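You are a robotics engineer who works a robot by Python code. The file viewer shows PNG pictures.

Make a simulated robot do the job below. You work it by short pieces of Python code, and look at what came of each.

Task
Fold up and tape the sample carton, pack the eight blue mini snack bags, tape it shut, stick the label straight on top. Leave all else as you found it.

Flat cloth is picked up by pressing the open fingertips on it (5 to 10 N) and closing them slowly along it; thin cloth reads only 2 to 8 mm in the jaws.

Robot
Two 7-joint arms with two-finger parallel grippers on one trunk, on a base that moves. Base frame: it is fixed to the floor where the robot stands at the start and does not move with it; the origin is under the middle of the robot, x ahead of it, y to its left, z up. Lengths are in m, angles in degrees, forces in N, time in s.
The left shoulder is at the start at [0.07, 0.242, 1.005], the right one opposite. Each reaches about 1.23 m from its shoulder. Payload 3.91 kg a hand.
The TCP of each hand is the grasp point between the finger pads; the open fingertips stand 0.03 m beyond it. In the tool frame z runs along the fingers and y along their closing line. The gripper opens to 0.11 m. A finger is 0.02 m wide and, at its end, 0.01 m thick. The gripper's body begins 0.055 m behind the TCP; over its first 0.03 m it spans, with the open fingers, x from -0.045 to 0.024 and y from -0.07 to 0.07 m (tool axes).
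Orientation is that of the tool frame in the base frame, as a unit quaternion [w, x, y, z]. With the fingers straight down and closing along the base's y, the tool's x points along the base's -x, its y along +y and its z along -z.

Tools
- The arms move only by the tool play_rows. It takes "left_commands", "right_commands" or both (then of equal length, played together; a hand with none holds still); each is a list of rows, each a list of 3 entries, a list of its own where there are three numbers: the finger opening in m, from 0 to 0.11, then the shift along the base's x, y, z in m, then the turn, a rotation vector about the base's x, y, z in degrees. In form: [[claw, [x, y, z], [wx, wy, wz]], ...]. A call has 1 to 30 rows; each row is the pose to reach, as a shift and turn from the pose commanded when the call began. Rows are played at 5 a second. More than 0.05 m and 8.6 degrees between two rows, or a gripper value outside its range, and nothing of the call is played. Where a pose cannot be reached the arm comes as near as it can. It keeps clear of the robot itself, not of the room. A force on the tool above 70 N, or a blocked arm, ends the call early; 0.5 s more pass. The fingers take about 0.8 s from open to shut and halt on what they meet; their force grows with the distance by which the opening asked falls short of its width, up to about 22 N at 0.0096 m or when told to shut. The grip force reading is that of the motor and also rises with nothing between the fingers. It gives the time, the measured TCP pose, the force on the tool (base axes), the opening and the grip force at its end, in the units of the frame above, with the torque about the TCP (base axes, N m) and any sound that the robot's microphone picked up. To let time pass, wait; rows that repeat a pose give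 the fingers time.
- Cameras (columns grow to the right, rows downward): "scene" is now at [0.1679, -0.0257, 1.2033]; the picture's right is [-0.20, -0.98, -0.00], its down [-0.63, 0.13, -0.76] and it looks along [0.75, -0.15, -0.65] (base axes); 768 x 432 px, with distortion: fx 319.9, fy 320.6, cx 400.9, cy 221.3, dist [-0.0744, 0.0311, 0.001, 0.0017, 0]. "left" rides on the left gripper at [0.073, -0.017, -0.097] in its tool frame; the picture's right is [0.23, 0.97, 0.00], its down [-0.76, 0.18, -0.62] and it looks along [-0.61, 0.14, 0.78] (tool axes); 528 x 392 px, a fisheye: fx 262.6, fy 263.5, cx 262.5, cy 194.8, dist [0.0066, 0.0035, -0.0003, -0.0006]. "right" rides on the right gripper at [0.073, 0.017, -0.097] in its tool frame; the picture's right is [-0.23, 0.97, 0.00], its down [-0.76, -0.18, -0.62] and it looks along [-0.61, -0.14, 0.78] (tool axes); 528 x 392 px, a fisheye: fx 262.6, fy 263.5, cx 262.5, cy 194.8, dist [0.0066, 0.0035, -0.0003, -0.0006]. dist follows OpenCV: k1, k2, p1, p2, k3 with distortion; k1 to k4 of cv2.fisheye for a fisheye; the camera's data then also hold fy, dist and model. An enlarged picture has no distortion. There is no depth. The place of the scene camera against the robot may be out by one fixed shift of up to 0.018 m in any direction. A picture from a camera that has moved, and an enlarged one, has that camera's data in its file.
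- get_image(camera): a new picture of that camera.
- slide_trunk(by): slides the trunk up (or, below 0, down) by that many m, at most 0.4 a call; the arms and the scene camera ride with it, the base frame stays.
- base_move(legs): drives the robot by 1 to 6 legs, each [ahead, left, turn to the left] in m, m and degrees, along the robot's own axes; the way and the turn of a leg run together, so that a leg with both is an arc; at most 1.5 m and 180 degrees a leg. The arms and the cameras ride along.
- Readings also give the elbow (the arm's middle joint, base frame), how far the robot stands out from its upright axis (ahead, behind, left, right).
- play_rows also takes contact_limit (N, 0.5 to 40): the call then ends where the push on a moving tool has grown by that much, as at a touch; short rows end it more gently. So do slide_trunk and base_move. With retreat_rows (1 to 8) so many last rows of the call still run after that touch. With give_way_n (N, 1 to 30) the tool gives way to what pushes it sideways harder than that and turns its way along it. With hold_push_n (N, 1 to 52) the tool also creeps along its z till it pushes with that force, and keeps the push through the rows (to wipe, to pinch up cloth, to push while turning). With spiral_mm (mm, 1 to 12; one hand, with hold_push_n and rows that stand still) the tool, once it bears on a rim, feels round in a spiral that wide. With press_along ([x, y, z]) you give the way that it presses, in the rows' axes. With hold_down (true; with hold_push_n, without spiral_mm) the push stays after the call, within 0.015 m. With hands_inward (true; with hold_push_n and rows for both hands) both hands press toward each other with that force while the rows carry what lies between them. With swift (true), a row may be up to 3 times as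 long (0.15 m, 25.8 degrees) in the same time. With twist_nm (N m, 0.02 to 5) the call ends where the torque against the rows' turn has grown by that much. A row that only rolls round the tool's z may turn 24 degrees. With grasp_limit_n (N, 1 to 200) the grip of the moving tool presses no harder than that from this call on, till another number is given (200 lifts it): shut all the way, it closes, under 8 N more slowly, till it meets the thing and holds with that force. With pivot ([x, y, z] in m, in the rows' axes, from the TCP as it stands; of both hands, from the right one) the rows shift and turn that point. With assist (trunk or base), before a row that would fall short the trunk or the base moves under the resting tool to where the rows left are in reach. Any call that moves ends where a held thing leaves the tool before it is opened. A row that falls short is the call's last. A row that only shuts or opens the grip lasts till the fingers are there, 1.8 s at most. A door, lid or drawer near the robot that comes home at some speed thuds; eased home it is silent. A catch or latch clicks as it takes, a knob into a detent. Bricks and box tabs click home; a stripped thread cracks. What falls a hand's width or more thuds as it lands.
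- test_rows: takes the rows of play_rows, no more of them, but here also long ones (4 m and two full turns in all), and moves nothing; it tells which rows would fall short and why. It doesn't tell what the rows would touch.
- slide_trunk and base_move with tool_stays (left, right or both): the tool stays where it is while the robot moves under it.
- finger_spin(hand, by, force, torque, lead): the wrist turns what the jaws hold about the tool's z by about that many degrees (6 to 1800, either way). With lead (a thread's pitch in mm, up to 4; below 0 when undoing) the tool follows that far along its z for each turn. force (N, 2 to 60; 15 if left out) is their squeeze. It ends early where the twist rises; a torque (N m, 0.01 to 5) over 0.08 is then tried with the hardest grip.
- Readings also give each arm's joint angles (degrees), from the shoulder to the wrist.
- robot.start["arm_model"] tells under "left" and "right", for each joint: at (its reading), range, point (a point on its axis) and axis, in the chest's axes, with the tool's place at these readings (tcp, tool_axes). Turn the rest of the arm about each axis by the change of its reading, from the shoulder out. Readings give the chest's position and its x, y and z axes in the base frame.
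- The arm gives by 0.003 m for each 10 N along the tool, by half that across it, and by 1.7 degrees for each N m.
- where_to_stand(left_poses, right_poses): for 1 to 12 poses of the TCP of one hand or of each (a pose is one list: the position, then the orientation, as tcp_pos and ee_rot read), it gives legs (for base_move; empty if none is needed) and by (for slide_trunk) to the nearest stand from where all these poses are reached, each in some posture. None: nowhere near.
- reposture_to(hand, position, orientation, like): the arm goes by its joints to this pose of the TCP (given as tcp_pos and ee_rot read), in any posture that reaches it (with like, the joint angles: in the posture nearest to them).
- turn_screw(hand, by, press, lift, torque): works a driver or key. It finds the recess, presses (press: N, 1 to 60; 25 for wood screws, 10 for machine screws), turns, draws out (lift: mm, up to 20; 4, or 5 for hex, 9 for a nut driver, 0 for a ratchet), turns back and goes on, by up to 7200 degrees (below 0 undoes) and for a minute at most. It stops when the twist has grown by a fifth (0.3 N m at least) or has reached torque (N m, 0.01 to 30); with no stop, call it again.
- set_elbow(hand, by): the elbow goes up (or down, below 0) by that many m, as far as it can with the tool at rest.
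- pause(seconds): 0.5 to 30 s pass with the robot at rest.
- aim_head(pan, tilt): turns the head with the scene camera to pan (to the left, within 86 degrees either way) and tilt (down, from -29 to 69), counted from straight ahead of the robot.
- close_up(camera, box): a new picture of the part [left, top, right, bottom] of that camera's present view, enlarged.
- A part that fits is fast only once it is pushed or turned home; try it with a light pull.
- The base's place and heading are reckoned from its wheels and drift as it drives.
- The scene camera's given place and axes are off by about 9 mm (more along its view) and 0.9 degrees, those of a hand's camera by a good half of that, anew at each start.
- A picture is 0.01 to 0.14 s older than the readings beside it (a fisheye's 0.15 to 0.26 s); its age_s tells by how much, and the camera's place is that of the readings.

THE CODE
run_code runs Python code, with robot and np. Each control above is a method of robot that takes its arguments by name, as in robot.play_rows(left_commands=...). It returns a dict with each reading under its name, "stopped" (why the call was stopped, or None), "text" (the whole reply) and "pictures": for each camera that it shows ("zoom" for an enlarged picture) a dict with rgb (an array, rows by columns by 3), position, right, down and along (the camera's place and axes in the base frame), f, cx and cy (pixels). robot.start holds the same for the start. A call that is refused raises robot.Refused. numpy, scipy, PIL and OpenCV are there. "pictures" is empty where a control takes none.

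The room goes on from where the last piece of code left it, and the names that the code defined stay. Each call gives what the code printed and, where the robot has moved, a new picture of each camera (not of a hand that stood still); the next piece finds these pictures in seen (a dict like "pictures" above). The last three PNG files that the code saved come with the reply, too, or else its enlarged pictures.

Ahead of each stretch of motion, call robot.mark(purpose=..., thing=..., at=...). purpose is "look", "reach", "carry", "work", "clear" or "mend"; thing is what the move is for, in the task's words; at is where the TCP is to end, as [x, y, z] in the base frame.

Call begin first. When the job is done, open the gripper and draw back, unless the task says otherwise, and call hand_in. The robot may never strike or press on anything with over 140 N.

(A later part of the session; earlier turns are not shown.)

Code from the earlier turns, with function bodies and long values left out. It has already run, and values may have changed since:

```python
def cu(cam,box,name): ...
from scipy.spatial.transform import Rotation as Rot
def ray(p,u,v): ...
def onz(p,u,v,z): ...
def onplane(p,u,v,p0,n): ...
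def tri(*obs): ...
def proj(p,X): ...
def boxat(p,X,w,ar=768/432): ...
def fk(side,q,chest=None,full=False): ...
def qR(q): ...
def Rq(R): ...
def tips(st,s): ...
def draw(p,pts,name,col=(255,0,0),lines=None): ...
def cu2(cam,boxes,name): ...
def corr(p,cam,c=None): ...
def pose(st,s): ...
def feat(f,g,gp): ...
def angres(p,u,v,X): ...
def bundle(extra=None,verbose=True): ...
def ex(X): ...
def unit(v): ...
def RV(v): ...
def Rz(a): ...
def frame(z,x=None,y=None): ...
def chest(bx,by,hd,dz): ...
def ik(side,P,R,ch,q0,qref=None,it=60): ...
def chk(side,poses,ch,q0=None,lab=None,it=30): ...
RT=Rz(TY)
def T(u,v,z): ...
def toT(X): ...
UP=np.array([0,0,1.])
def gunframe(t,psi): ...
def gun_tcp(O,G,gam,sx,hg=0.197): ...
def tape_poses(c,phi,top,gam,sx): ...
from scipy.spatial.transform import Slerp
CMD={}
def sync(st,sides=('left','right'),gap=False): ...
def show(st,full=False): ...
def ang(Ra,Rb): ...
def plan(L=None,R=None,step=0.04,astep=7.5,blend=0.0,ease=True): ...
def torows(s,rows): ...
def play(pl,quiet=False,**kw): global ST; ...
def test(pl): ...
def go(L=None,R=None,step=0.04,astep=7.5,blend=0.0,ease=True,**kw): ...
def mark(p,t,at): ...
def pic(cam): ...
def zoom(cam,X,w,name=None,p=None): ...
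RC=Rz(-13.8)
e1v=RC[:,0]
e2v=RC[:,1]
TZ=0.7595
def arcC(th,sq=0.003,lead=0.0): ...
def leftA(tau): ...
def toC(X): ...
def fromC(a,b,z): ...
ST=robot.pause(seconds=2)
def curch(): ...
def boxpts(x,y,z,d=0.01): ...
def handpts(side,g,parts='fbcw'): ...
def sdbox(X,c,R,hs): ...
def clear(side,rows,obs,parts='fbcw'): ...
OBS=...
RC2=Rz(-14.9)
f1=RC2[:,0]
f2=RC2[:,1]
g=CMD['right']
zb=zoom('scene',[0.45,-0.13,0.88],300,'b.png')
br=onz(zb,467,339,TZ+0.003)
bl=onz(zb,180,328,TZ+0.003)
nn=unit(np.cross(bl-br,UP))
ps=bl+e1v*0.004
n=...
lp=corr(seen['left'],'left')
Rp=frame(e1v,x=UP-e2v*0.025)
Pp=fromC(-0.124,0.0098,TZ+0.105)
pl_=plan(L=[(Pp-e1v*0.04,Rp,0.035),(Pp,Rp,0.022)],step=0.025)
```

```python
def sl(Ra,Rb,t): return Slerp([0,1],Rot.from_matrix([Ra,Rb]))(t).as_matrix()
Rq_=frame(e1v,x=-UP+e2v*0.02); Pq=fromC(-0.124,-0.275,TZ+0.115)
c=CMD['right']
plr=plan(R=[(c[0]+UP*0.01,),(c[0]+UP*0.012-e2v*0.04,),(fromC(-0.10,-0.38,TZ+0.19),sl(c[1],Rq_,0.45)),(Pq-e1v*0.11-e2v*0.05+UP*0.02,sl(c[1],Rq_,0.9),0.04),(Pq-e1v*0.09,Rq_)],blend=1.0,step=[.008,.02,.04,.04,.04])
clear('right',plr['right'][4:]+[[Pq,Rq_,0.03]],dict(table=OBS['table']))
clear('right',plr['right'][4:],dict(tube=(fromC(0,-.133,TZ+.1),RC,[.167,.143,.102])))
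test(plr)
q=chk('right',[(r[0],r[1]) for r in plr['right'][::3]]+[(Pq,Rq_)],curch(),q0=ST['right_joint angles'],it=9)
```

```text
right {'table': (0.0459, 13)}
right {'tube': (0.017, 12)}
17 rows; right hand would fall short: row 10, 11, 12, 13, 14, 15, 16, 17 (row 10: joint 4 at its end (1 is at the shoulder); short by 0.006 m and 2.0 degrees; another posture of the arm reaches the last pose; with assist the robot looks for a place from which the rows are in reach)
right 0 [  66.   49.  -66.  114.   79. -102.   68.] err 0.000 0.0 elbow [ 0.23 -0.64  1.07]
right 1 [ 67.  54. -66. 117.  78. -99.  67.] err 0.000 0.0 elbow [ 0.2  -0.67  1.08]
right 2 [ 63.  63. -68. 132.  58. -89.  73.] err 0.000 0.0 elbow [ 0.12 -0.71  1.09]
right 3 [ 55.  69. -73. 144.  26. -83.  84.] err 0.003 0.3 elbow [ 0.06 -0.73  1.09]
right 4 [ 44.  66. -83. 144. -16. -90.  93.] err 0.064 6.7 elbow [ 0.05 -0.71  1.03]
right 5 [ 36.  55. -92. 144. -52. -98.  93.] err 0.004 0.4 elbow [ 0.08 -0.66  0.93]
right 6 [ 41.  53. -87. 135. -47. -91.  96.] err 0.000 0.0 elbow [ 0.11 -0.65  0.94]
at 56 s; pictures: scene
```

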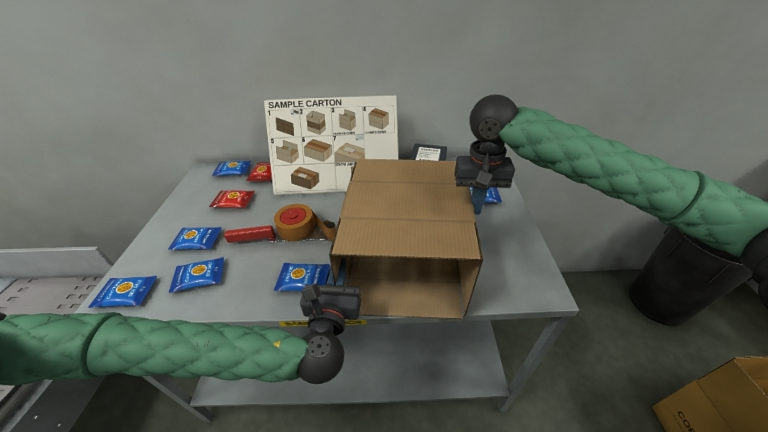

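```python
c=CMD['right']
mark('clear','sample carton',c[0]+UP*0.01-e2v*0.05)
go(R=[(c[0]+UP*0.006,),(c[0]+UP*0.008-e2v*0.015,),(c[0]-e2v*0.06-e1v*0.02,)],step=[.004,.008,.025],quiet=True)
mark('reach','right end flap of the carton',Pq)
ST=robot.slide_trunk(by=0.1,tool_stays='both'); show(ST); sync(ST)
zb=zoom('scene',[0.45,-0.13,0.88],300,'b.png')
```

```text
L P [0.4965 0.0579 0.8638] T [0.0543 0.5491 0.8638] z [ 0.97 -0.24  0.01] x [-0.01 -0.03  1.  ] gap 0.0030 gf 22.0 F [1.0, -1.6, 3.8] M [0.19, -0.2, -0.06] q [53, 43, -108, 122, -50, -84, -74] el [0.34 0.57 1.05]
R P [ 0.5118 -0.314   0.9655] T [0.1276 0.1842 0.9655] z [-0. -0. -1.] x [-0.97  0.24  0.  ] gap 0.0001 gf 17.3 F [-0.8, -0.2, 0.4] M [0.0, 0.0, -0.04] q [57, 56, -67, 117, 72, -94, 65] el [ 0.16 -0.67  1.14]
t 59.8 stopped None base [-0.1194, 0.031, -6.2] chest [-0.1105, 0.0286, 1.3054]
  > stops so far: 1
at 60 s; pictures: scene, right, left, b.png
```

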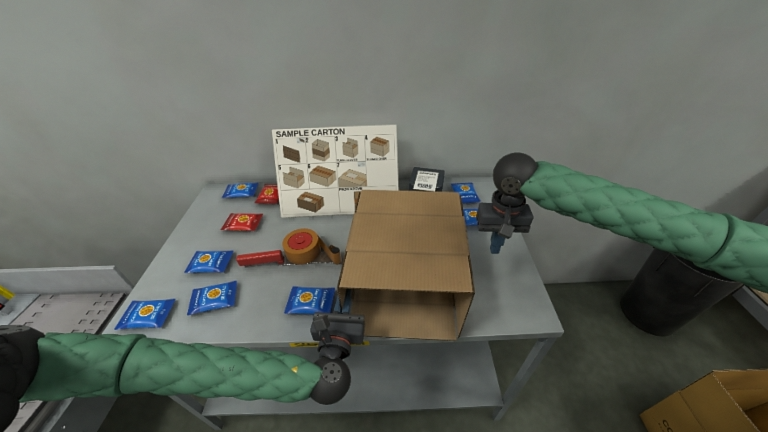

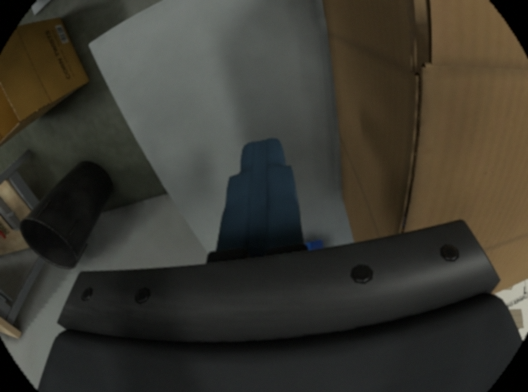

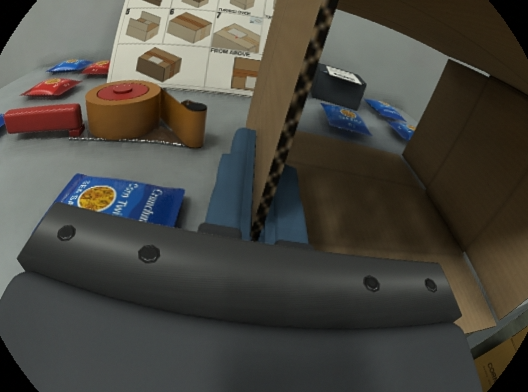

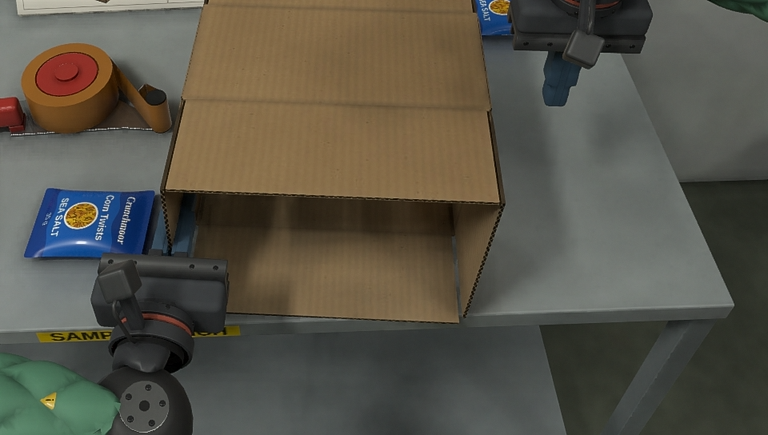

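```python
br=onz(zb,458,321,TZ+0.003); bl=onz(zb,232,314,TZ+0.003); print(toC(bl),toC(br))
nn=unit(np.cross(bl-br,UP)); ps=bl+e1v*0.004; print('yaw',np.degrees(np.arctan2(nn[1],nn[0])))
for n,(u,v) in dict(rb=(465,315),rt=(502,205),lt=(162,192)).items(): print(n,toC(onplane(zb,u,v,ps,nn)))
Rq_=frame(e1v,x=-UP+e2v*0.04); Pq=fromC(-0.126,-0.278,TZ+0.112)
c=CMD['right']
plr=plan(R=[(fromC(-0.10,-0.37,TZ+0.17),sl(c[1],Rq_,0.45)),(Pq-e1v*0.095-e2v*0.045+UP*0.01,sl(c[1],Rq_,0.9),0.04),(Pq-e1v*0.085,Rq_)],blend=1.0)
clear('right',plr['right'],dict(tube=(fromC(0,-.135,TZ+.1),RC,[.168,.145,.102]),table=OBS['table']))
test(plr)
q=chk('right',[(r[0],r[1]) for r in plr['right'][::3]]+[(Pq,Rq_)],curch(),q0=ST['right_joint angles'],it=9)
```

```text
[-0.1686 -0.0403  0.7625] [-0.1664 -0.2645  0.7625]
yaw -13.245229261964129
rb [-0.1623 -0.2712  0.7673]
rt [-0.1622 -0.2789  0.9532]
lt [-0.165   0.0042  0.9584]
right {'tube': (0.0078, 7), 'table': (0.1047, 13)}
14 rows; every row is in reach
right 0 [ 57.  57. -68. 118.  69. -91.  65.] err 0.000 0.0 elbow [ 0.15 -0.68  1.14]
right 1 [ 51.  63. -71. 130.  44. -81.  75.] err 0.000 0.0 elbow [ 0.1  -0.7   1.14]
right 2 [ 43.  66. -75. 138.  11. -78.  87.] err 0.000 0.0 elbow [ 0.05 -0.71  1.13]
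right 3 [ 32.  62. -82. 140. -27. -84.  97.] err 0.000 0.0 elbow [ 0.03 -0.69  1.07]
right 4 [ 26.  54. -88. 133. -58. -91. 101.] err 0.000 0.0 elbow [ 0.03 -0.64  0.99]
right 5 [ 30.  51. -83. 126. -55. -85. 102.] err 0.000 0.0 elbow [ 0.07 -0.63  0.99]
at 60 s; pictures: scene
```

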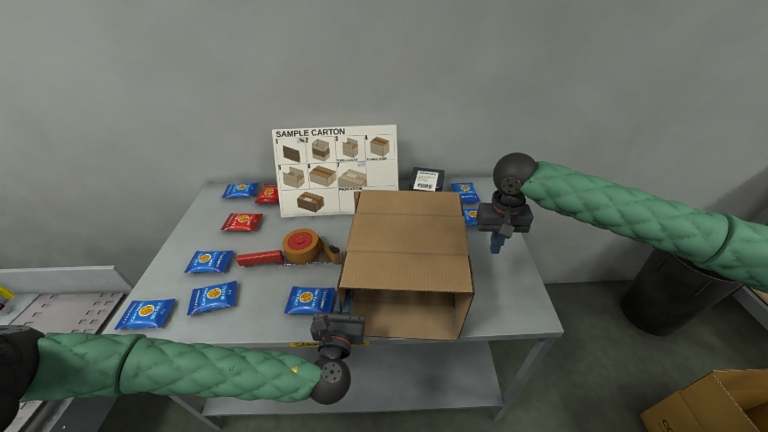

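```python
Pq=fromC(-0.124,-0.2755,TZ+0.108)
plr=plan(R=[(fromC(-0.10,-0.375,TZ+0.17),sl(c[1],Rq_,0.45)),(Pq-e1v*0.10-e2v*0.05+UP*0.01,sl(c[1],Rq_,0.9),0.04),(Pq-e1v*0.085,Rq_)],blend=1.0)
mark('reach','right end flap of the carton',Pq)
play(plr)
rp=pic('right')
for P_ in [fromC(-.1625,-.2712,.767),fromC(-.1625,-.275,.86),fromC(-.1625,-.279,.953)]: print(proj(rp,P_))
```

```text
L P [0.4963 0.0581 0.8641] T [0.054  0.5493 0.8641] z [ 0.97 -0.24  0.  ] x [-0.01 -0.03  1.  ] gap 0.0030 gf 21.5 F [0.4, -0.8, 2.1] M [0.2, -0.06, -0.01] q [54, 43, -108, 122, -50, -84, -74] el [0.34 0.57 1.05]
R P [ 0.3463 -0.1973  0.8664] T [-0.0542  0.2736  0.8664] z [ 0.97 -0.24 -0.  ] x [ 0.01  0.04 -1.  ] gap 0.0400 gf 0.1 F [0.9, 0.0, -0.1] M [0.03, -0.03, 0.01] q [25, 50, -87, 131, -63, -92, 100] el [ 0.04 -0.63  0.97]
t 63.8 stopped None base [-0.1194, 0.031, -6.2] chest [-0.1123, 0.0296, 1.3049]
  > right joints allow a turn about the tool's z of: [80.0, -290.0]
  > stops so far: 1
[219.5885 -24.9024]
[262.292  135.6436]
[287.7938 240.4344]
at 64 s; pictures: scene, right, left
```

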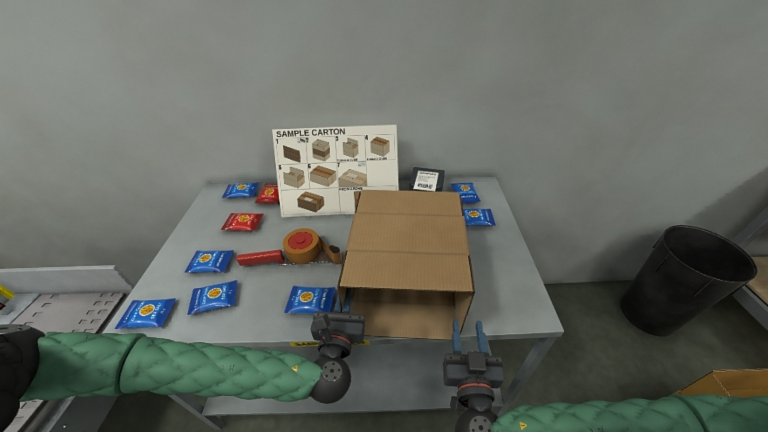

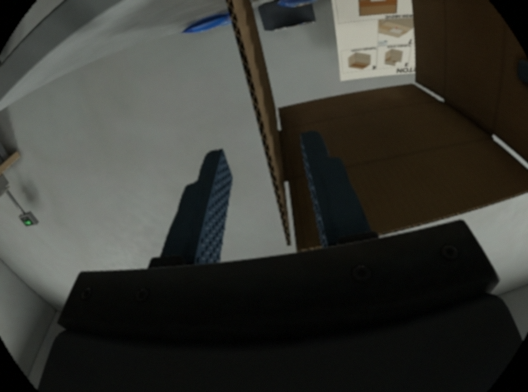

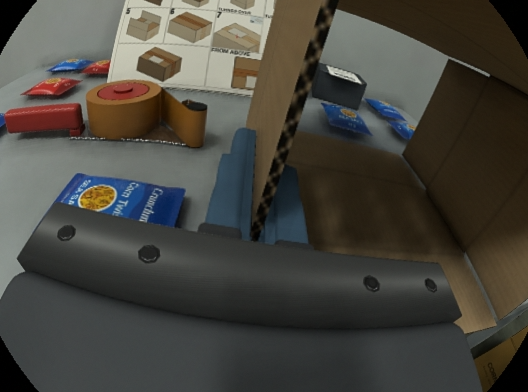

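```python
sync(ST,('right',))
Pq=fromC(-0.124,-0.2750,TZ+0.106)
mark('reach','right end flap of the carton',Pq)
pl_=plan(R=[(Pq-e1v*0.04,Rq_,0.035),(Pq,Rq_,0.022)],step=0.025); pl_['right']+=[[Pq,Rq_,0.0]]*4
play(pl_)
print(toC(pose(ST,'left')[0]),toC(pose(ST,'right')[0]))
```

```text
L P [0.4964 0.0583 0.8641] T [0.0541 0.5495 0.8641] z [ 0.97 -0.24  0.  ] x [-0.01 -0.03  1.  ] gap 0.0030 gf 21.9 F [0.3, -0.7, 1.3] M [0.01, -0.67, -0.09] q [54, 43, -108, 122, -50, -84, -74] el [0.34 0.57 1.04]
R P [ 0.4289 -0.2169  0.8659] T [0.0305 0.2672 0.8659] z [ 0.97 -0.24  0.  ] x [ 0.01  0.04 -1.  ] gap 0.0033 gf 21.8 F [0.6, -0.2, 0.0] M [0.21, 0.58, -0.02] q [30, 50, -84, 126, -56, -86, 102] el [ 0.07 -0.63  0.98]
t 66.3 stopped None base [-0.1194, 0.031, -6.2] chest [-0.1122, 0.0289, 1.3038]
  > right joints allow a turn about the tool's z of: [120.0, -300.0]
  > stops so far: 1
[-0.1248  0.0088  0.8641] [-0.1247 -0.2746  0.8659]
at 66 s; pictures: scene, right
```

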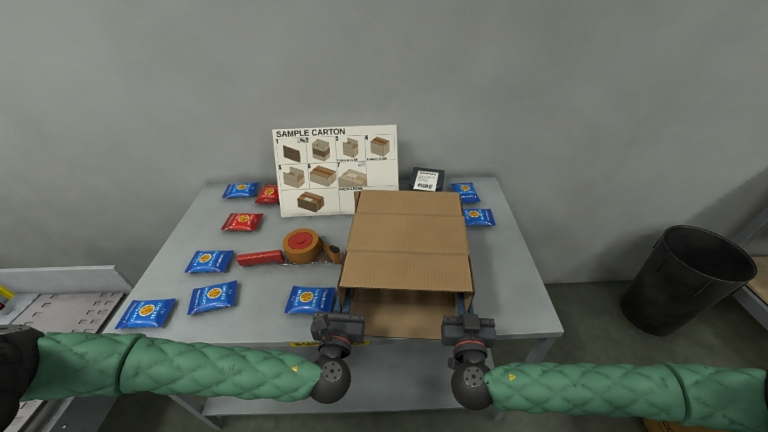

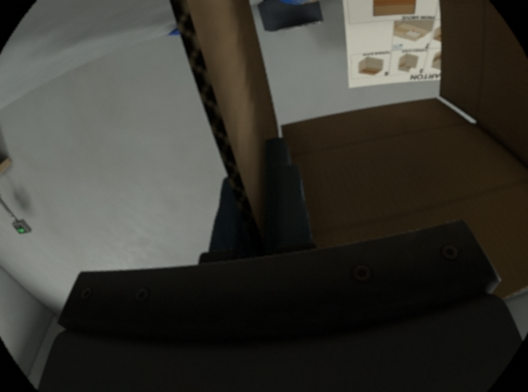

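```python
for phi,top in [(90,.228),(70,.228),(70,.135)]:
    print('--',phi,top)
    ps=tape_poses(T(.165,.32,0),phi,TZ+top,25,-1)
    q=chk('right',ps[3:4],curch(),q0=[60,50,-70,90,20,50,60],it=40)
    chk('right',[ps[i] for i in(0,3,5,6,7)],curch(),q0=q,it=25)
```

```text
-- 90 0.228
right 0 [ 61.  48. -69.  93.  12.  55.  60.] err 0.000 0.0 elbow [ 0.22 -0.63  1.13]
right 0 [ 71.  30. -95.  53.  27.  47. 130.] err 0.000 0.0 elbow [ 0.35 -0.51  1.15]
right 1 [ 61.  48. -69.  93.  12.  55.  60.] err 0.000 0.0 elbow [ 0.22 -0.63  1.13]
right 2 [ 45.  65. -63. 128.  18.  41.  45.] err 0.000 0.0 elbow [ 0.06 -0.71  1.14]
right 3 [ 35.  69. -63. 136.  -4.  48.  15.] err 0.000 0.0 elbow [ 0.01 -0.72  1.13]
right 4 [ 25.  66. -67. 129. -29.  51. -14.] err 0.000 0.0 elbow [-0.01 -0.71  1.08]
-- 70 0.228
right 0 [ 53.  54. -62. 103.  21.  36.  44.] err 0.000 0.0 elbow [ 0.16 -0.66  1.11]
right 0 [ 65.  43. -85.  68.  42.  29. 110.] err 0.000 0.0 elbow [ 0.26 -0.6   1.13]
right 1 [ 53.  54. -62. 103.  22.  36.  44.] err 0.000 0.0 elbow [ 0.16 -0.66  1.12]
right 2 [ 30.  56. -49. 134.  31.  15.  21.] err 0.000 0.0 elbow [ 0.06 -0.67  1.04]
right 3 [ 32.  58. -63. 140.   2.  17.   1.] err 0.000 0.0 elbow [ 0.06 -0.67  1.05]
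right 4 [ 30.  56. -76. 133. -26.  19. -19.] err 0.000 0.0 elbow [ 0.05 -0.66  1.02]
-- 70 0.135
right 0 [ 47.  52. -63.  98.  20.  42.  39.] err 0.000 0.0 elbow [ 0.15 -0.65  1.08]
right 0 [ 59.  38. -84.  59.  40.  36. 109.] err 0.000 0.0 elbow [ 0.27 -0.56  1.08]
right 1 [ 47.  52. -63.  98.  20.  42.  39.] err 0.000 0.0 elbow [ 0.15 -0.65  1.08]
right 2 [ 26.  55. -54. 129.  27.  24.  17.] err 0.000 0.0 elbow [ 0.04 -0.66  1.02]
right 3 [ 24.  55. -64. 133.  -2.  24.  -4.] err 0.000 0.0 elbow [ 0.03 -0.66  1.01]
right 4 [ 21.  52. -72. 124. -27.  25. -25.] err 0.000 0.0 elbow [ 0.01 -0.63  0.97]
at 66 s; pictures: none, as the robot has not moved
```

```python
cL,cR=[list(CMD[s]) for s in('left','right')]
cc0=(cL[0]+cR[0])/2; l0=(cL[0]-cR[0])/2
def both(c,Rb,bend=0.0,n=None):
    Rw=RV(n*bend)@Rb if bend else Rb
    return (c+Rb@l0,Rw@cL[1],0.0),(c-Rb@l0,Rw@cR[1],0.0)
BC=T(.165,.32,0)
wl=[];wr=[]
for al in [0,5,15,25,35,45,55,65,75,85,90]:
    a=np.radians(al); c=cc0+(BC-cc0)*np.interp(al,[0,20,90],[0,0.05,1]); c[2]=TZ+0.289*np.sin(a)+0.106*np.cos(a)+0.012
    x,y=both(c,RV(e2v*al)); wl.append(x); wr.append(y)
pl_=plan(L=wl,R=wr,step=0.025,astep=5)
test(pl_)
chk('left',[(r[0],r[1]) for r in pl_['left'][::4]+pl_['left'][-1:]],curch(),q0=ST['left_joint angles'],it=12)
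chk('right',[(r[0],r[1]) for r in pl_['right'][::4]+pl_['right'][-1:]],curch(),q0=ST['right_joint angles'],it=12)
```

```text
20 rows; every row is in reach
left 0 [  51.   44. -103.  122.  -50.  -81.  -76.] err 0.000 0.0 elbow [0.33 0.58 1.03]
left 1 [ 57.  46. -94. 133. -17. -81. -91.] err 0.000 0.0 elbow [0.35 0.59 1.08]
left 2 [ 67.  43. -86. 133.  19. -85. -99.] err 0.000 0.0 elbow [0.4  0.56 1.14]
left 3 [  74.   38.  -82.  125.   48.  -89. -105.] err 0.000 0.0 elbow [0.44 0.52 1.19]
left 4 [  78.   33.  -82.  113.   70.  -92. -111.] err 0.000 0.0 elbow [0.47 0.47 1.22]
left 5 [  80.   29.  -84.  103.   82.  -93. -115.] err 0.000 0.0 elbow [0.48 0.44 1.23]
right 0 [ 28.  50. -80. 126. -55. -84. 100.] err 0.000 0.0 elbow [ 0.06 -0.63  0.98]
right 1 [ 33.  53. -71. 138. -23. -87.  87.] err 0.000 0.0 elbow [ 0.08 -0.65  1.02]
right 2 [ 42.  55. -60. 140.  14. -92.  79.] err 0.000 0.0 elbow [ 0.11 -0.66  1.07]
right 3 [ 51.  55. -55. 134.  44. -96.  73.] err 0.000 0.0 elbow [ 0.14 -0.67  1.11]
right 4 [  57.   55.  -56.  122.   66. -100.   68.] err 0.000 0.0 elbow [ 0.17 -0.67  1.14]
right 5 [  61.   54.  -60.  114.   77. -102.   64.] err 0.000 0.0 elbow [ 0.18 -0.67  1.16]
at 66 s; pictures: scene
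```

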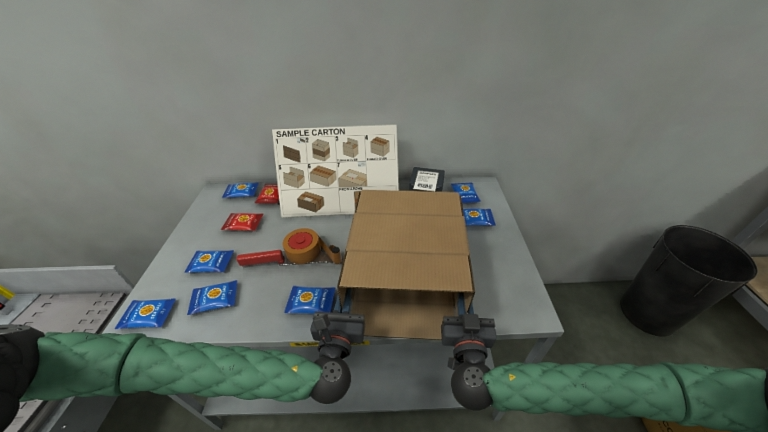

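```python
mark('carry','sample carton',wl[-1][0])
play(pl_)
print('Mz sum',ST['left_wrist_torque'][2]+ST['right_wrist_torque'][2])
zb=zoom('scene',BC+UP*0.92,300,'b.png')
```

```text
L P [ 0.6025 -0.0471  1.0626] T [0.1754 0.462  1.0626] z [-0. -0. -1.] x [ 0.96 -0.27 -0.  ] gap 0.0030 gf 22.0 F [0.1, 0.6, 0.2] M [0.04, 0.05, -0.19] q [80, 29, -82, 106, 82, -94, -114] el [0.48 0.44 1.22]
R P [ 0.5373 -0.3239  1.0589] T [0.1543 0.1784 1.0589] z [ 0.01 -0.01 -1.  ] x [-0.96  0.28 -0.01] gap 0.0033 gf 22.6 F [0.3, 0.0, -0.4] M [0.04, -0.06, -0.01] q [60, 54, -58, 117, 76, -103, 66] el [ 0.18 -0.67  1.15]
t 71.0 stopped None base [-0.1195, 0.031, -6.2] chest [-0.1067, 0.0283, 1.3053]
  > left joints allow a turn about the tool's z of: [50.0, -290.0]
  > right joints allow a turn about the tool's z of: [110.0, -230.0]
  > stops so far: 1
Mz sum -0.2
at 71 s; pictures: scene, right, left, b.png
```

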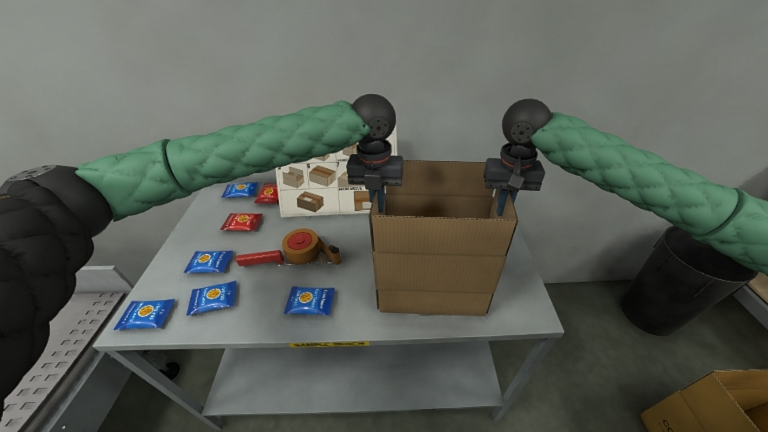

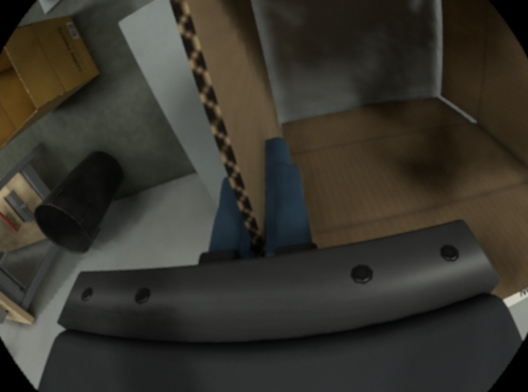

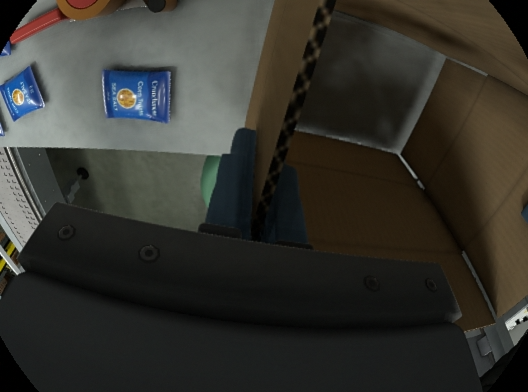

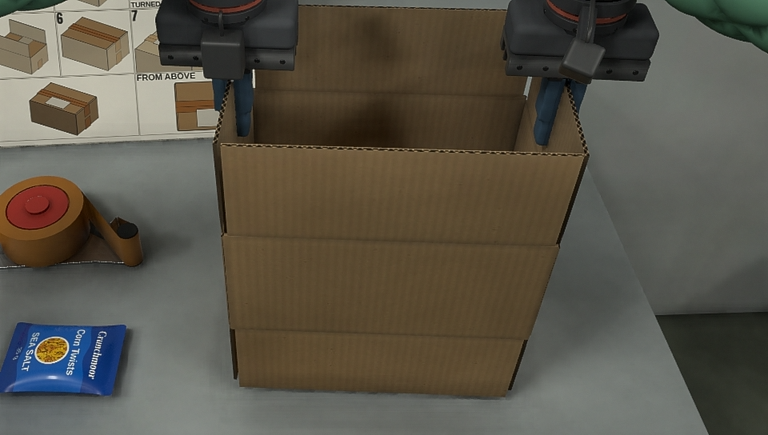

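```python
cL,cR=[list(CMD[s]) for s in('left','right')]
cc0=(cL[0]+cR[0])/2; l0=(cL[0]-cR[0])/2
def yawpose(lam,bend,dz=0.0,c=None):
    c=(cc0 if c is None else c)+UP*dz; Rw=Rz(lam+bend); l=Rz(lam)@l0
    return (c+l,Rw@cL[1],0.0),(c-l,Rw@cR[1],0.0)
def yawgo(seq,hold=3,**kw):
    w=[yawpose(*s) for s in seq]; p=plan(L=[a for a,b in w],R=[b for a,b in w],step=0.02,astep=6)
    for s in p: p[s]+=[p[s][-1]]*hold
    st=play(p,quiet=True,**kw)
    print(seq[-1],'Mz',st['left_wrist_torque'][2],st['right_wrist_torque'][2],'sum %.2f'%(st['left_wrist_torque'][2]+st['right_wrist_torque'][2]),'F',st['left_wrist_force'],st['right_wrist_force'],'gaps',st['left_finger_gap'],st['right_finger_gap'])
mark('work','sample carton',cL[0])
yawgo([(0,25)],hold=0); yawgo([(0,50)],hold=0)
show(ST)
```

```text
(0, 25) Mz -0.19 -0.06 sum -0.25 F [-1.2, -1.4, -0.8] [0.9, 1.6, -0.5] gaps 0.003 0.0033
(0, 50) Mz -0.44 -0.5 sum -0.94 F [-3.6, -4.1, -1.4] [4.0, 3.8, -1.1] gaps 0.0034 0.0037
L P [ 0.6028 -0.0489  1.0616] T [0.176  0.4603 1.0616] z [ 0. -0. -1.] x [ 0.83  0.55 -0.  ] gap 0.0034 gf 21.6 F [-3.6, -4.1, -1.4] M [-0.13, 0.07, -0.44] q [78, 29, -80, 106, 80, -96, -65] el [0.48 0.44 1.21]
R P [ 0.5372 -0.3234  1.0593] T [0.1541 0.1789 1.0593] z [ 0.  0. -1.] x [-0.84 -0.55 -0.  ] gap 0.0037 gf 22.1 F [4.0, 3.8, -1.1] M [0.04, -0.02, -0.5] q [62, 55, -60, 116, 77, -102, 16] el [ 0.18 -0.67  1.16]
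t 74.2 stopped None base [-0.1194, 0.031, -6.2] chest [-0.1072, 0.0261, 1.3068]
  > left joints allow a turn about the tool's z of: [100.0, -240.0]
  > right joints allow a turn about the tool's z of: [160.0, -180.0]
  > stops so far: 1
at 74 s; pictures: scene, right, left
```

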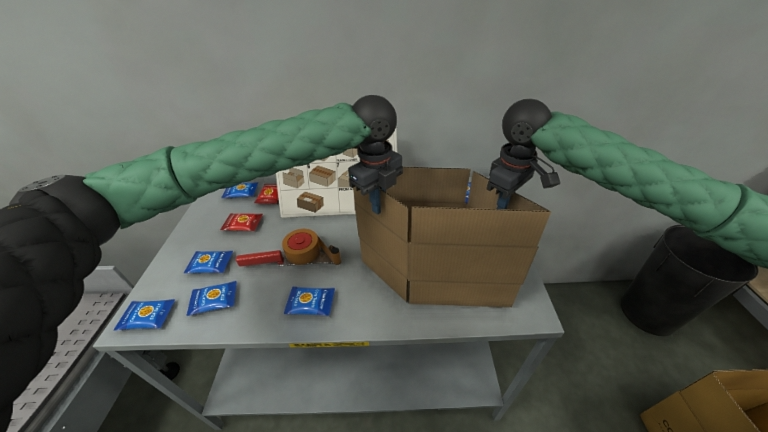

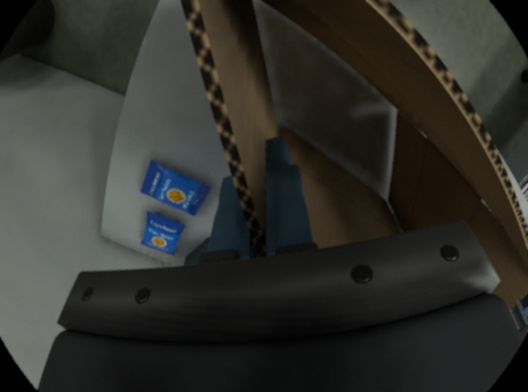

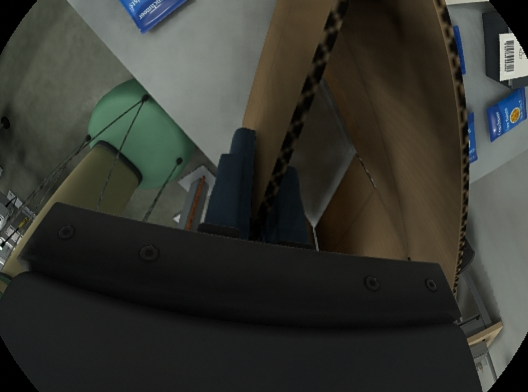

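```python
st=robot.pause(seconds=2); print(st['left_wrist_torque'],st['right_wrist_torque'],st['left_wrist_force'],st['right_wrist_force'])
zb=zoom('scene',BC+UP*0.98,220,'b.png')
mark('work','sample carton',yawpose(55,2)[0][0])
yawgo([(12,40),(25,27)],hold=0); yawgo([(40,14),(55,2)],hold=3)
show(ST)
```

```text
[-0.14, 0.06, -0.45] [0.07, -0.11, -0.45] [-4.4, -4.2, -1.4] [4.5, 4.2, -1.2]
(25, 27) Mz -0.07 -0.07 sum -0.14 F [0.4, -2.4, -1.5] [0.1, 3.5, -0.1] gaps 0.0032 0.0031
(55, 2) Mz -0.09 0.01 sum -0.08 F [-0.8, 0.2, -2.0] [0.0, 0.6, -1.3] gaps 0.0032 0.0031
L P [ 0.4767 -0.0802  1.0611] T [0.0563 0.4097 1.0611] z [-0. -0. -1.] x [ 0.75  0.66 -0.  ] gap 0.0032 gf 21.5 F [-0.8, 0.2, -2.0] M [-0.08, 0.04, -0.09] q [76, 27, -81, 119, 80, -98, -42] el [0.48 0.42 1.19]
R P [ 0.6632 -0.2926  1.0608] T [0.2737 0.229  1.0608] z [ 0.01  0.   -1.  ] x [-0.75 -0.66 -0.01] gap 0.0031 gf 21.9 F [0.0, 0.6, -1.3] M [-0.01, -0.15, 0.01] q [67, 43, -63, 99, 74, -102, 3] el [ 0.28 -0.61  1.16]
t 80.1 stopped None base [-0.1194, 0.031, -6.2] chest [-0.1073, 0.027, 1.3047]
  > left joints allow a turn about the tool's z of: [130.0, -220.0]
  > right joints allow a turn about the tool's z of: [170.0, -170.0]
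  > stops so far: 1
at 80 s; pictures: scene, right, left, b.png
```

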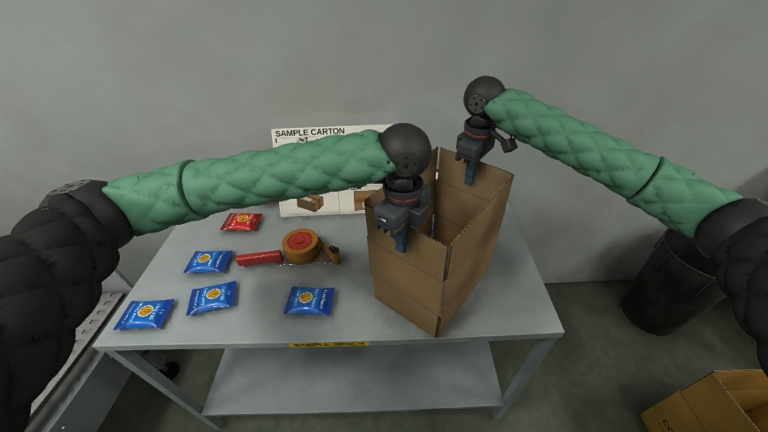

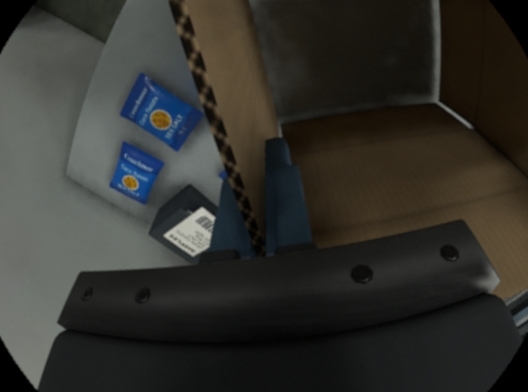

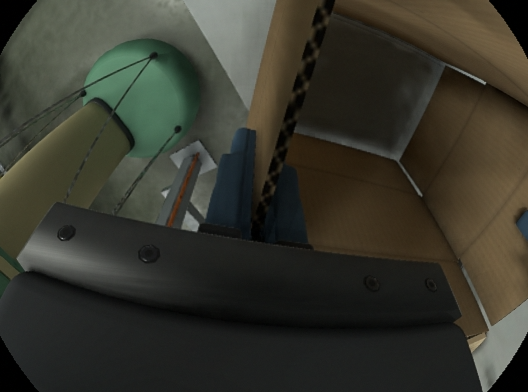

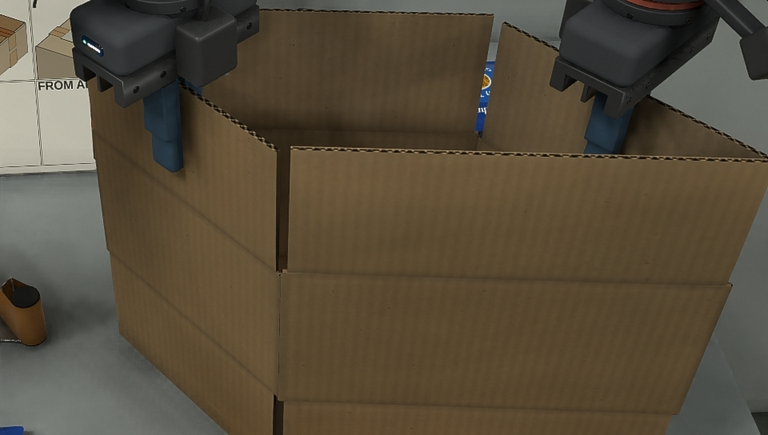

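```python
for i in range(2):
    st=robot.pause(seconds=2); print(st['left_wrist_torque'],st['right_wrist_torque'],st['left_wrist_force'],st['right_wrist_force'])
zb=zoom('scene',BC+UP*0.92,260,'b.png')
```

```text
[-0.03, 0.06, -0.08] [0.01, -0.11, 0.03] [-0.4, -1.1, -1.1] [-0.1, -0.1, -0.4]
[-0.09, 0.09, -0.05] [0.01, -0.13, 0.02] [-0.6, 0.2, -0.4] [0.6, 0.3, -0.4]
at 84 s; pictures: scene, b.png
```

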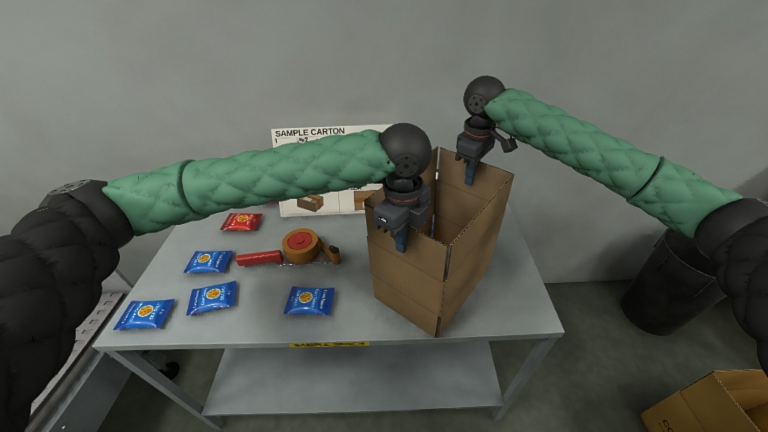

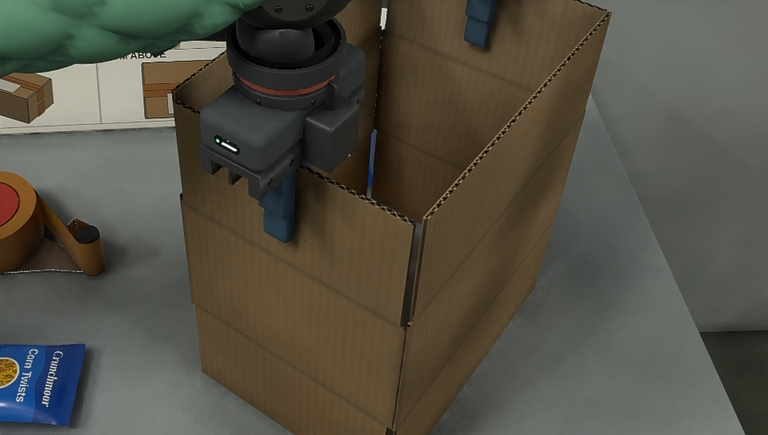

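```python
cset=cc0+RT@np.array([-0.003,-0.005,0])
mark('carry','sample carton',yawpose(80,3,-0.012,cset)[0][0])
w=[yawpose(68,2.5,-0.001,(cc0+cset)/2),yawpose(80,3,-0.006,cset)]
go(L=[a for a,b in w],R=[b for a,b in w],step=0.02,astep=6,quiet=True)
a,b=yawpose(80,3,-0.018,cset)
go(L=[a],R=[b],step=0.002,ease=False,contact_limit=3)
zb=zoom('scene',BC+UP*0.92,260,'b.png')
```

```text
** call ended off its aim or stopped
L P [ 0.4369 -0.134   1.0541] T [0.0254 0.3503 1.0541] z [ 0.  0. -1.] x [0.38 0.92 0.  ] gap 0.0032 gf 21.6 F [0.0, 0.0, -0.5] M [0.07, -0.08, -0.07] q [74, 20, -81, 118, 78, -100, -10] el [0.5  0.36 1.17]
R P [ 0.6965 -0.2452  1.054 ] T [0.2992 0.2811 1.054 ] z [ 0.  0. -1.] x [-0.39 -0.92 -0.01] gap 0.0031 gf 22.4 F [-0.3, -0.9, -0.1] M [-0.07, 0.01, 0.02] q [70, 38, -67, 94, 74, -101, -22] el [ 0.31 -0.57  1.16]
t 86.7 stopped stopped in row 2 (left hand): the force on the tool changed by as much as was asked; the commanded pose now lies on the row's line, as far along as the tool got base [-0.1194, 0.031, -6.2] chest [-0.1056, 0.0276, 1.3062]
  > left joints allow a turn about the tool's z of: [160.0, -180.0]
  > right joints allow a turn about the tool's z of: [200.0, -150.0]
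  > stops so far: 1
  > stopped in row 2 (left hand): the force on the tool changed by as much as was asked; the commanded pose now lies on the row's line, as far along as the tool got
at 87 s; pictures: scene, right, left, b.png
```

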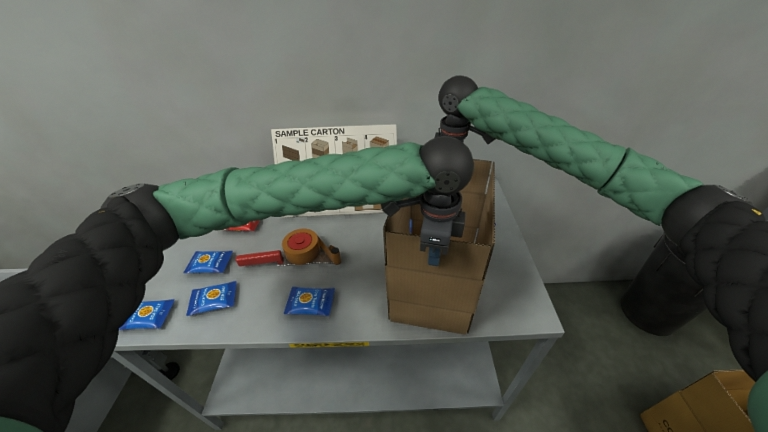

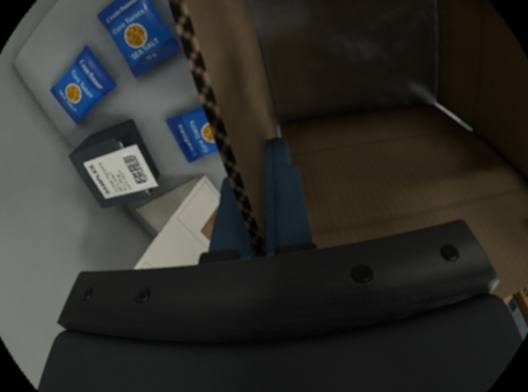

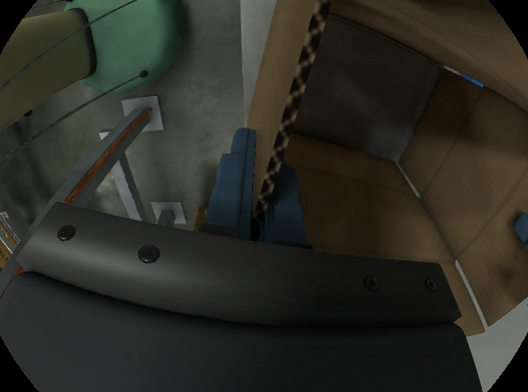

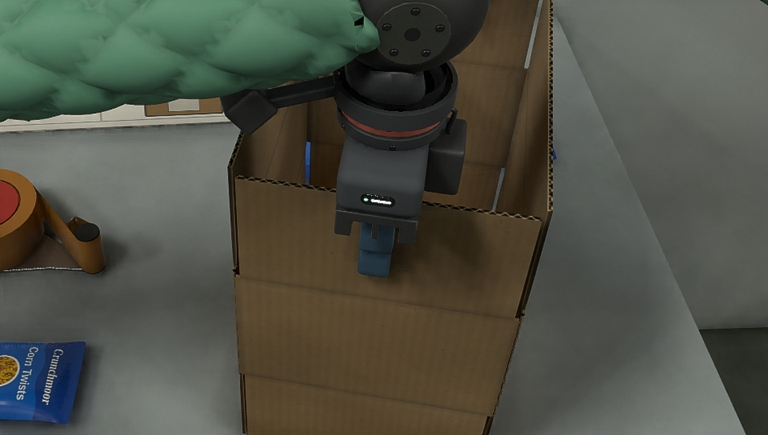

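```python
PLn=pose(ST,'left')[0]; PRn=pose(ST,'right')[0]
tv=unit((PLn-PRn)*[1,1,0]); sv=np.cross(tv,UP); BCc=(PLn+PRn)/2*[1,1,0]
def toB(X): d=np.array(X)-BCc; return np.array([d@tv,d@sv,d[2]-TZ])
def fromB(a,b,z): return BCc+tv*a+sv*b+UP*(TZ+z)
print(tv,sv,BCc,np.linalg.norm(PLn-PRn))
zb=zoom('scene',fromB(.14,0,.17),300,'b.png')
draw(zb,[fromB(.143,s,z) for s in(-.098,.098) for z in(0,.1,.23,.33)],'b.png')
```

```text
[-0.9192  0.3937  0.    ] [ 0.3937  0.9192 -0.    ] [ 0.5667 -0.1896  0.    ] 0.28241389838320635
at 87 s; pictures: b.png
```

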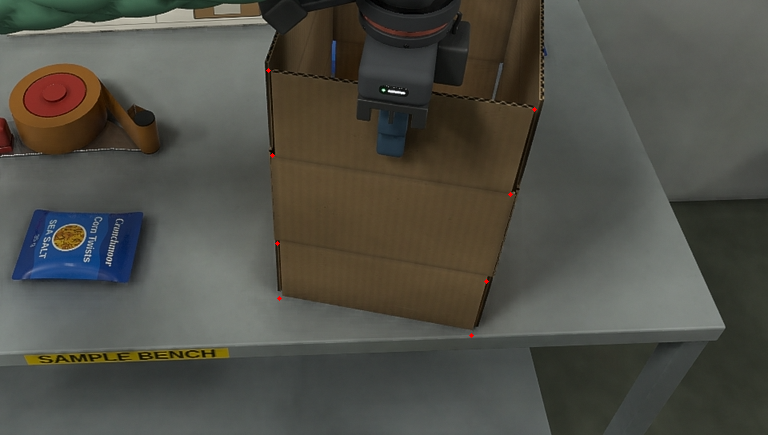

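```python
for n,(u,v) in dict(tl=(273,71),tr=(534,106),hl=(272,157),hr=(516,194),ll=(279,243),lr=(490,277),bl=(283,295),br=(474,328),Ltl=(266,68),Ltr=(542,99)).items(): print(n,toB(onplane(zb,u,v,fromB(.143,0,0),tv)))
print(toB(onz(zb,279,290,TZ)),toB(onz(zb,479,325,TZ)))
```

```text
tl [0.143  0.0943 0.3293]
tr [ 0.143  -0.0977  0.3328]
hl [0.143  0.0984 0.2272]
hr [ 0.143  -0.1026  0.2311]
ll [0.143  0.0957 0.1007]
lr [ 0.143  -0.1008  0.1073]
bl [0.143  0.094  0.0072]
br [ 0.143  -0.0994  0.0137]
Ltl [0.143  0.0997 0.3314]
Ltr [ 0.143  -0.1017  0.3409]
[ 0.1342  0.1005 -0.    ] [ 0.131  -0.1057  0.    ]
at 87 s; pictures: none, as the robot has not moved
```

```python
HZ=0.2275; HL=0.143
RLm=frame(-UP,x=sv); RRm=frame(-UP,x=-sv)
def mp(d,h,so=0.025,g=0.0):
    return (fromB(HL-d,-so,HZ+h+0.03),RLm,g),(fromB(-(HL-d),so,HZ+h+0.03),RRm,g)
cl_,cr_=CMD['left'],CMD['right']
mark('clear','end flaps of the carton',mp(0,0.112)[0][0])
p={'left':[[cl_[0],cl_[1],0.012],[cl_[0],cl_[1],0.024],[cl_[0],cl_[1],0.026]],'right':[[cr_[0],cr_[1],0.012],[cr_[0],cr_[1],0.024],[cr_[0],cr_[1],0.026]]}
p2=plan(L=[mp(0.002,0.108,0.012,0.026)[0],mp(-0.012,0.118,0.02,0.01)[0],mp(-0.028,0.108)[0]],R=[mp(0.002,0.108,0.012,0.026)[1],mp(-0.012,0.118,0.02,0.01)[1],mp(-0.028,0.108)[1]],step=0.02)
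for s in p:
    for r_ in p2[s][:4]: r_[2]=max(r_[2],0.026)
    p[s]+=p2[s]+[p2[s][-1]]
play(p)
zb=zoom('scene',fromB(.0,0,.2),300,'b.png')
```

```text
L P [ 0.3979 -0.1446  1.1252] T [-0.0114  0.3337  1.1252] z [-0. -0. -1.] x [ 0.39  0.92 -0.  ] gap 0.0000 gf 16.7 F [0.5, -0.5, -0.6] M [-0.03, 0.04, 0.01] q [83, 18, -81, 121, 87, -99, -4] el [0.51 0.34 1.24]
R P [ 0.7342 -0.2366  1.125 ] T [0.3351 0.2955 1.125 ] z [-0.    0.01 -1.  ] x [-0.39 -0.92 -0.  ] gap 0.0001 gf 17.1 F [-0.7, -0.1, -0.7] M [0.0, -0.01, 0.0] q [78, 35, -69, 88, 79, -103, -23] el [ 0.34 -0.55  1.22]
t 89.9 stopped None base [-0.1194, 0.031, -6.2] chest [-0.1065, 0.0275, 1.3037]
  > left joints allow a turn about the tool's z of: [160.0, -180.0]
  > right joints allow a turn about the tool's z of: [200.0, -150.0]
  > stops so far: 1
at 90 s; pictures: scene, right, left, b.png
```

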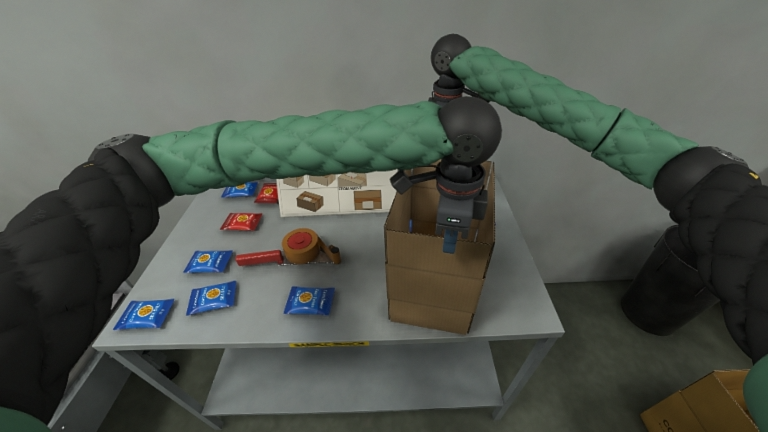

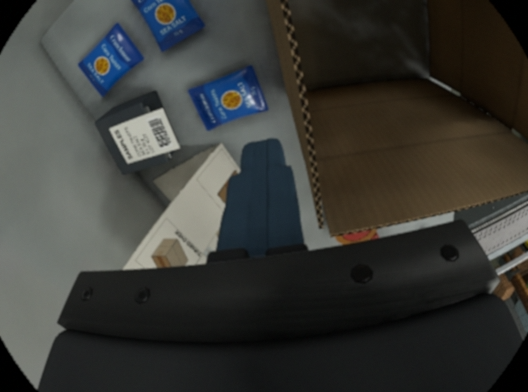

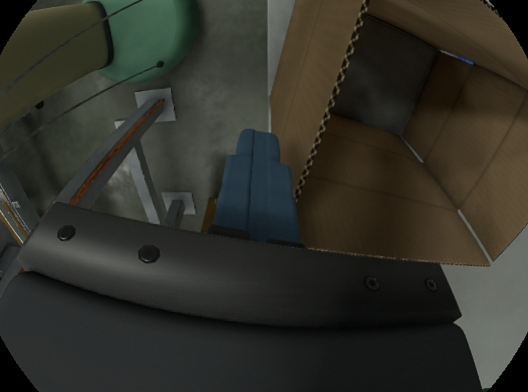

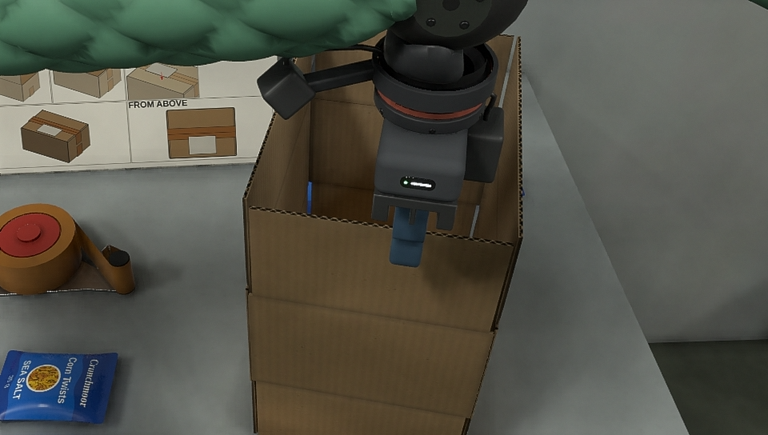

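```python
path=[(-0.020,0.080),(-0.008,0.072),(0.015,0.064),(0.035,0.045),(0.046,0.02),(0.048,0.0)]
mark('work','end flaps of the carton',mp(0.045,-0.036)[0][0])
go(L=[mp(*x)[0] for x in path],R=[mp(*x)[1] for x in path],step=0.012,blend=0.7)
zb=zoom('scene',fromB(.0,0,.2),300,'b.png')
```

```text
L P [ 0.4691 -0.1744  1.0178] T [0.0635 0.3154 1.0178] z [ 0. -0. -1.] x [ 0.39  0.92 -0.  ] gap 0.0000 gf 16.9 F [1.7, -1.5, 5.7] M [-0.05, -0.08, -0.01] q [77, 17, -87, 110, 78, -94, -14] el [0.5  0.33 1.19]
R P [ 0.6634 -0.205   1.0199] T [0.2602 0.3156 1.0199] z [-0.  0. -1.] x [-0.39 -0.92 -0.  ] gap 0.0001 gf 17.1 F [-1.0, 0.9, 4.9] M [-0.03, 0.07, 0.01] q [70, 38, -72, 99, 74, -97, -16] el [ 0.31 -0.56  1.16]
t 92.9 stopped None base [-0.1194, 0.031, -6.2] chest [-0.1069, 0.0275, 1.3069]
  > left joints allow a turn about the tool's z of: [150.0, -190.0]
  > right joints allow a turn about the tool's z of: [190.0, -150.0]
  > stops so far: 1
at 93 s; pictures: scene, right, left, b.png
```

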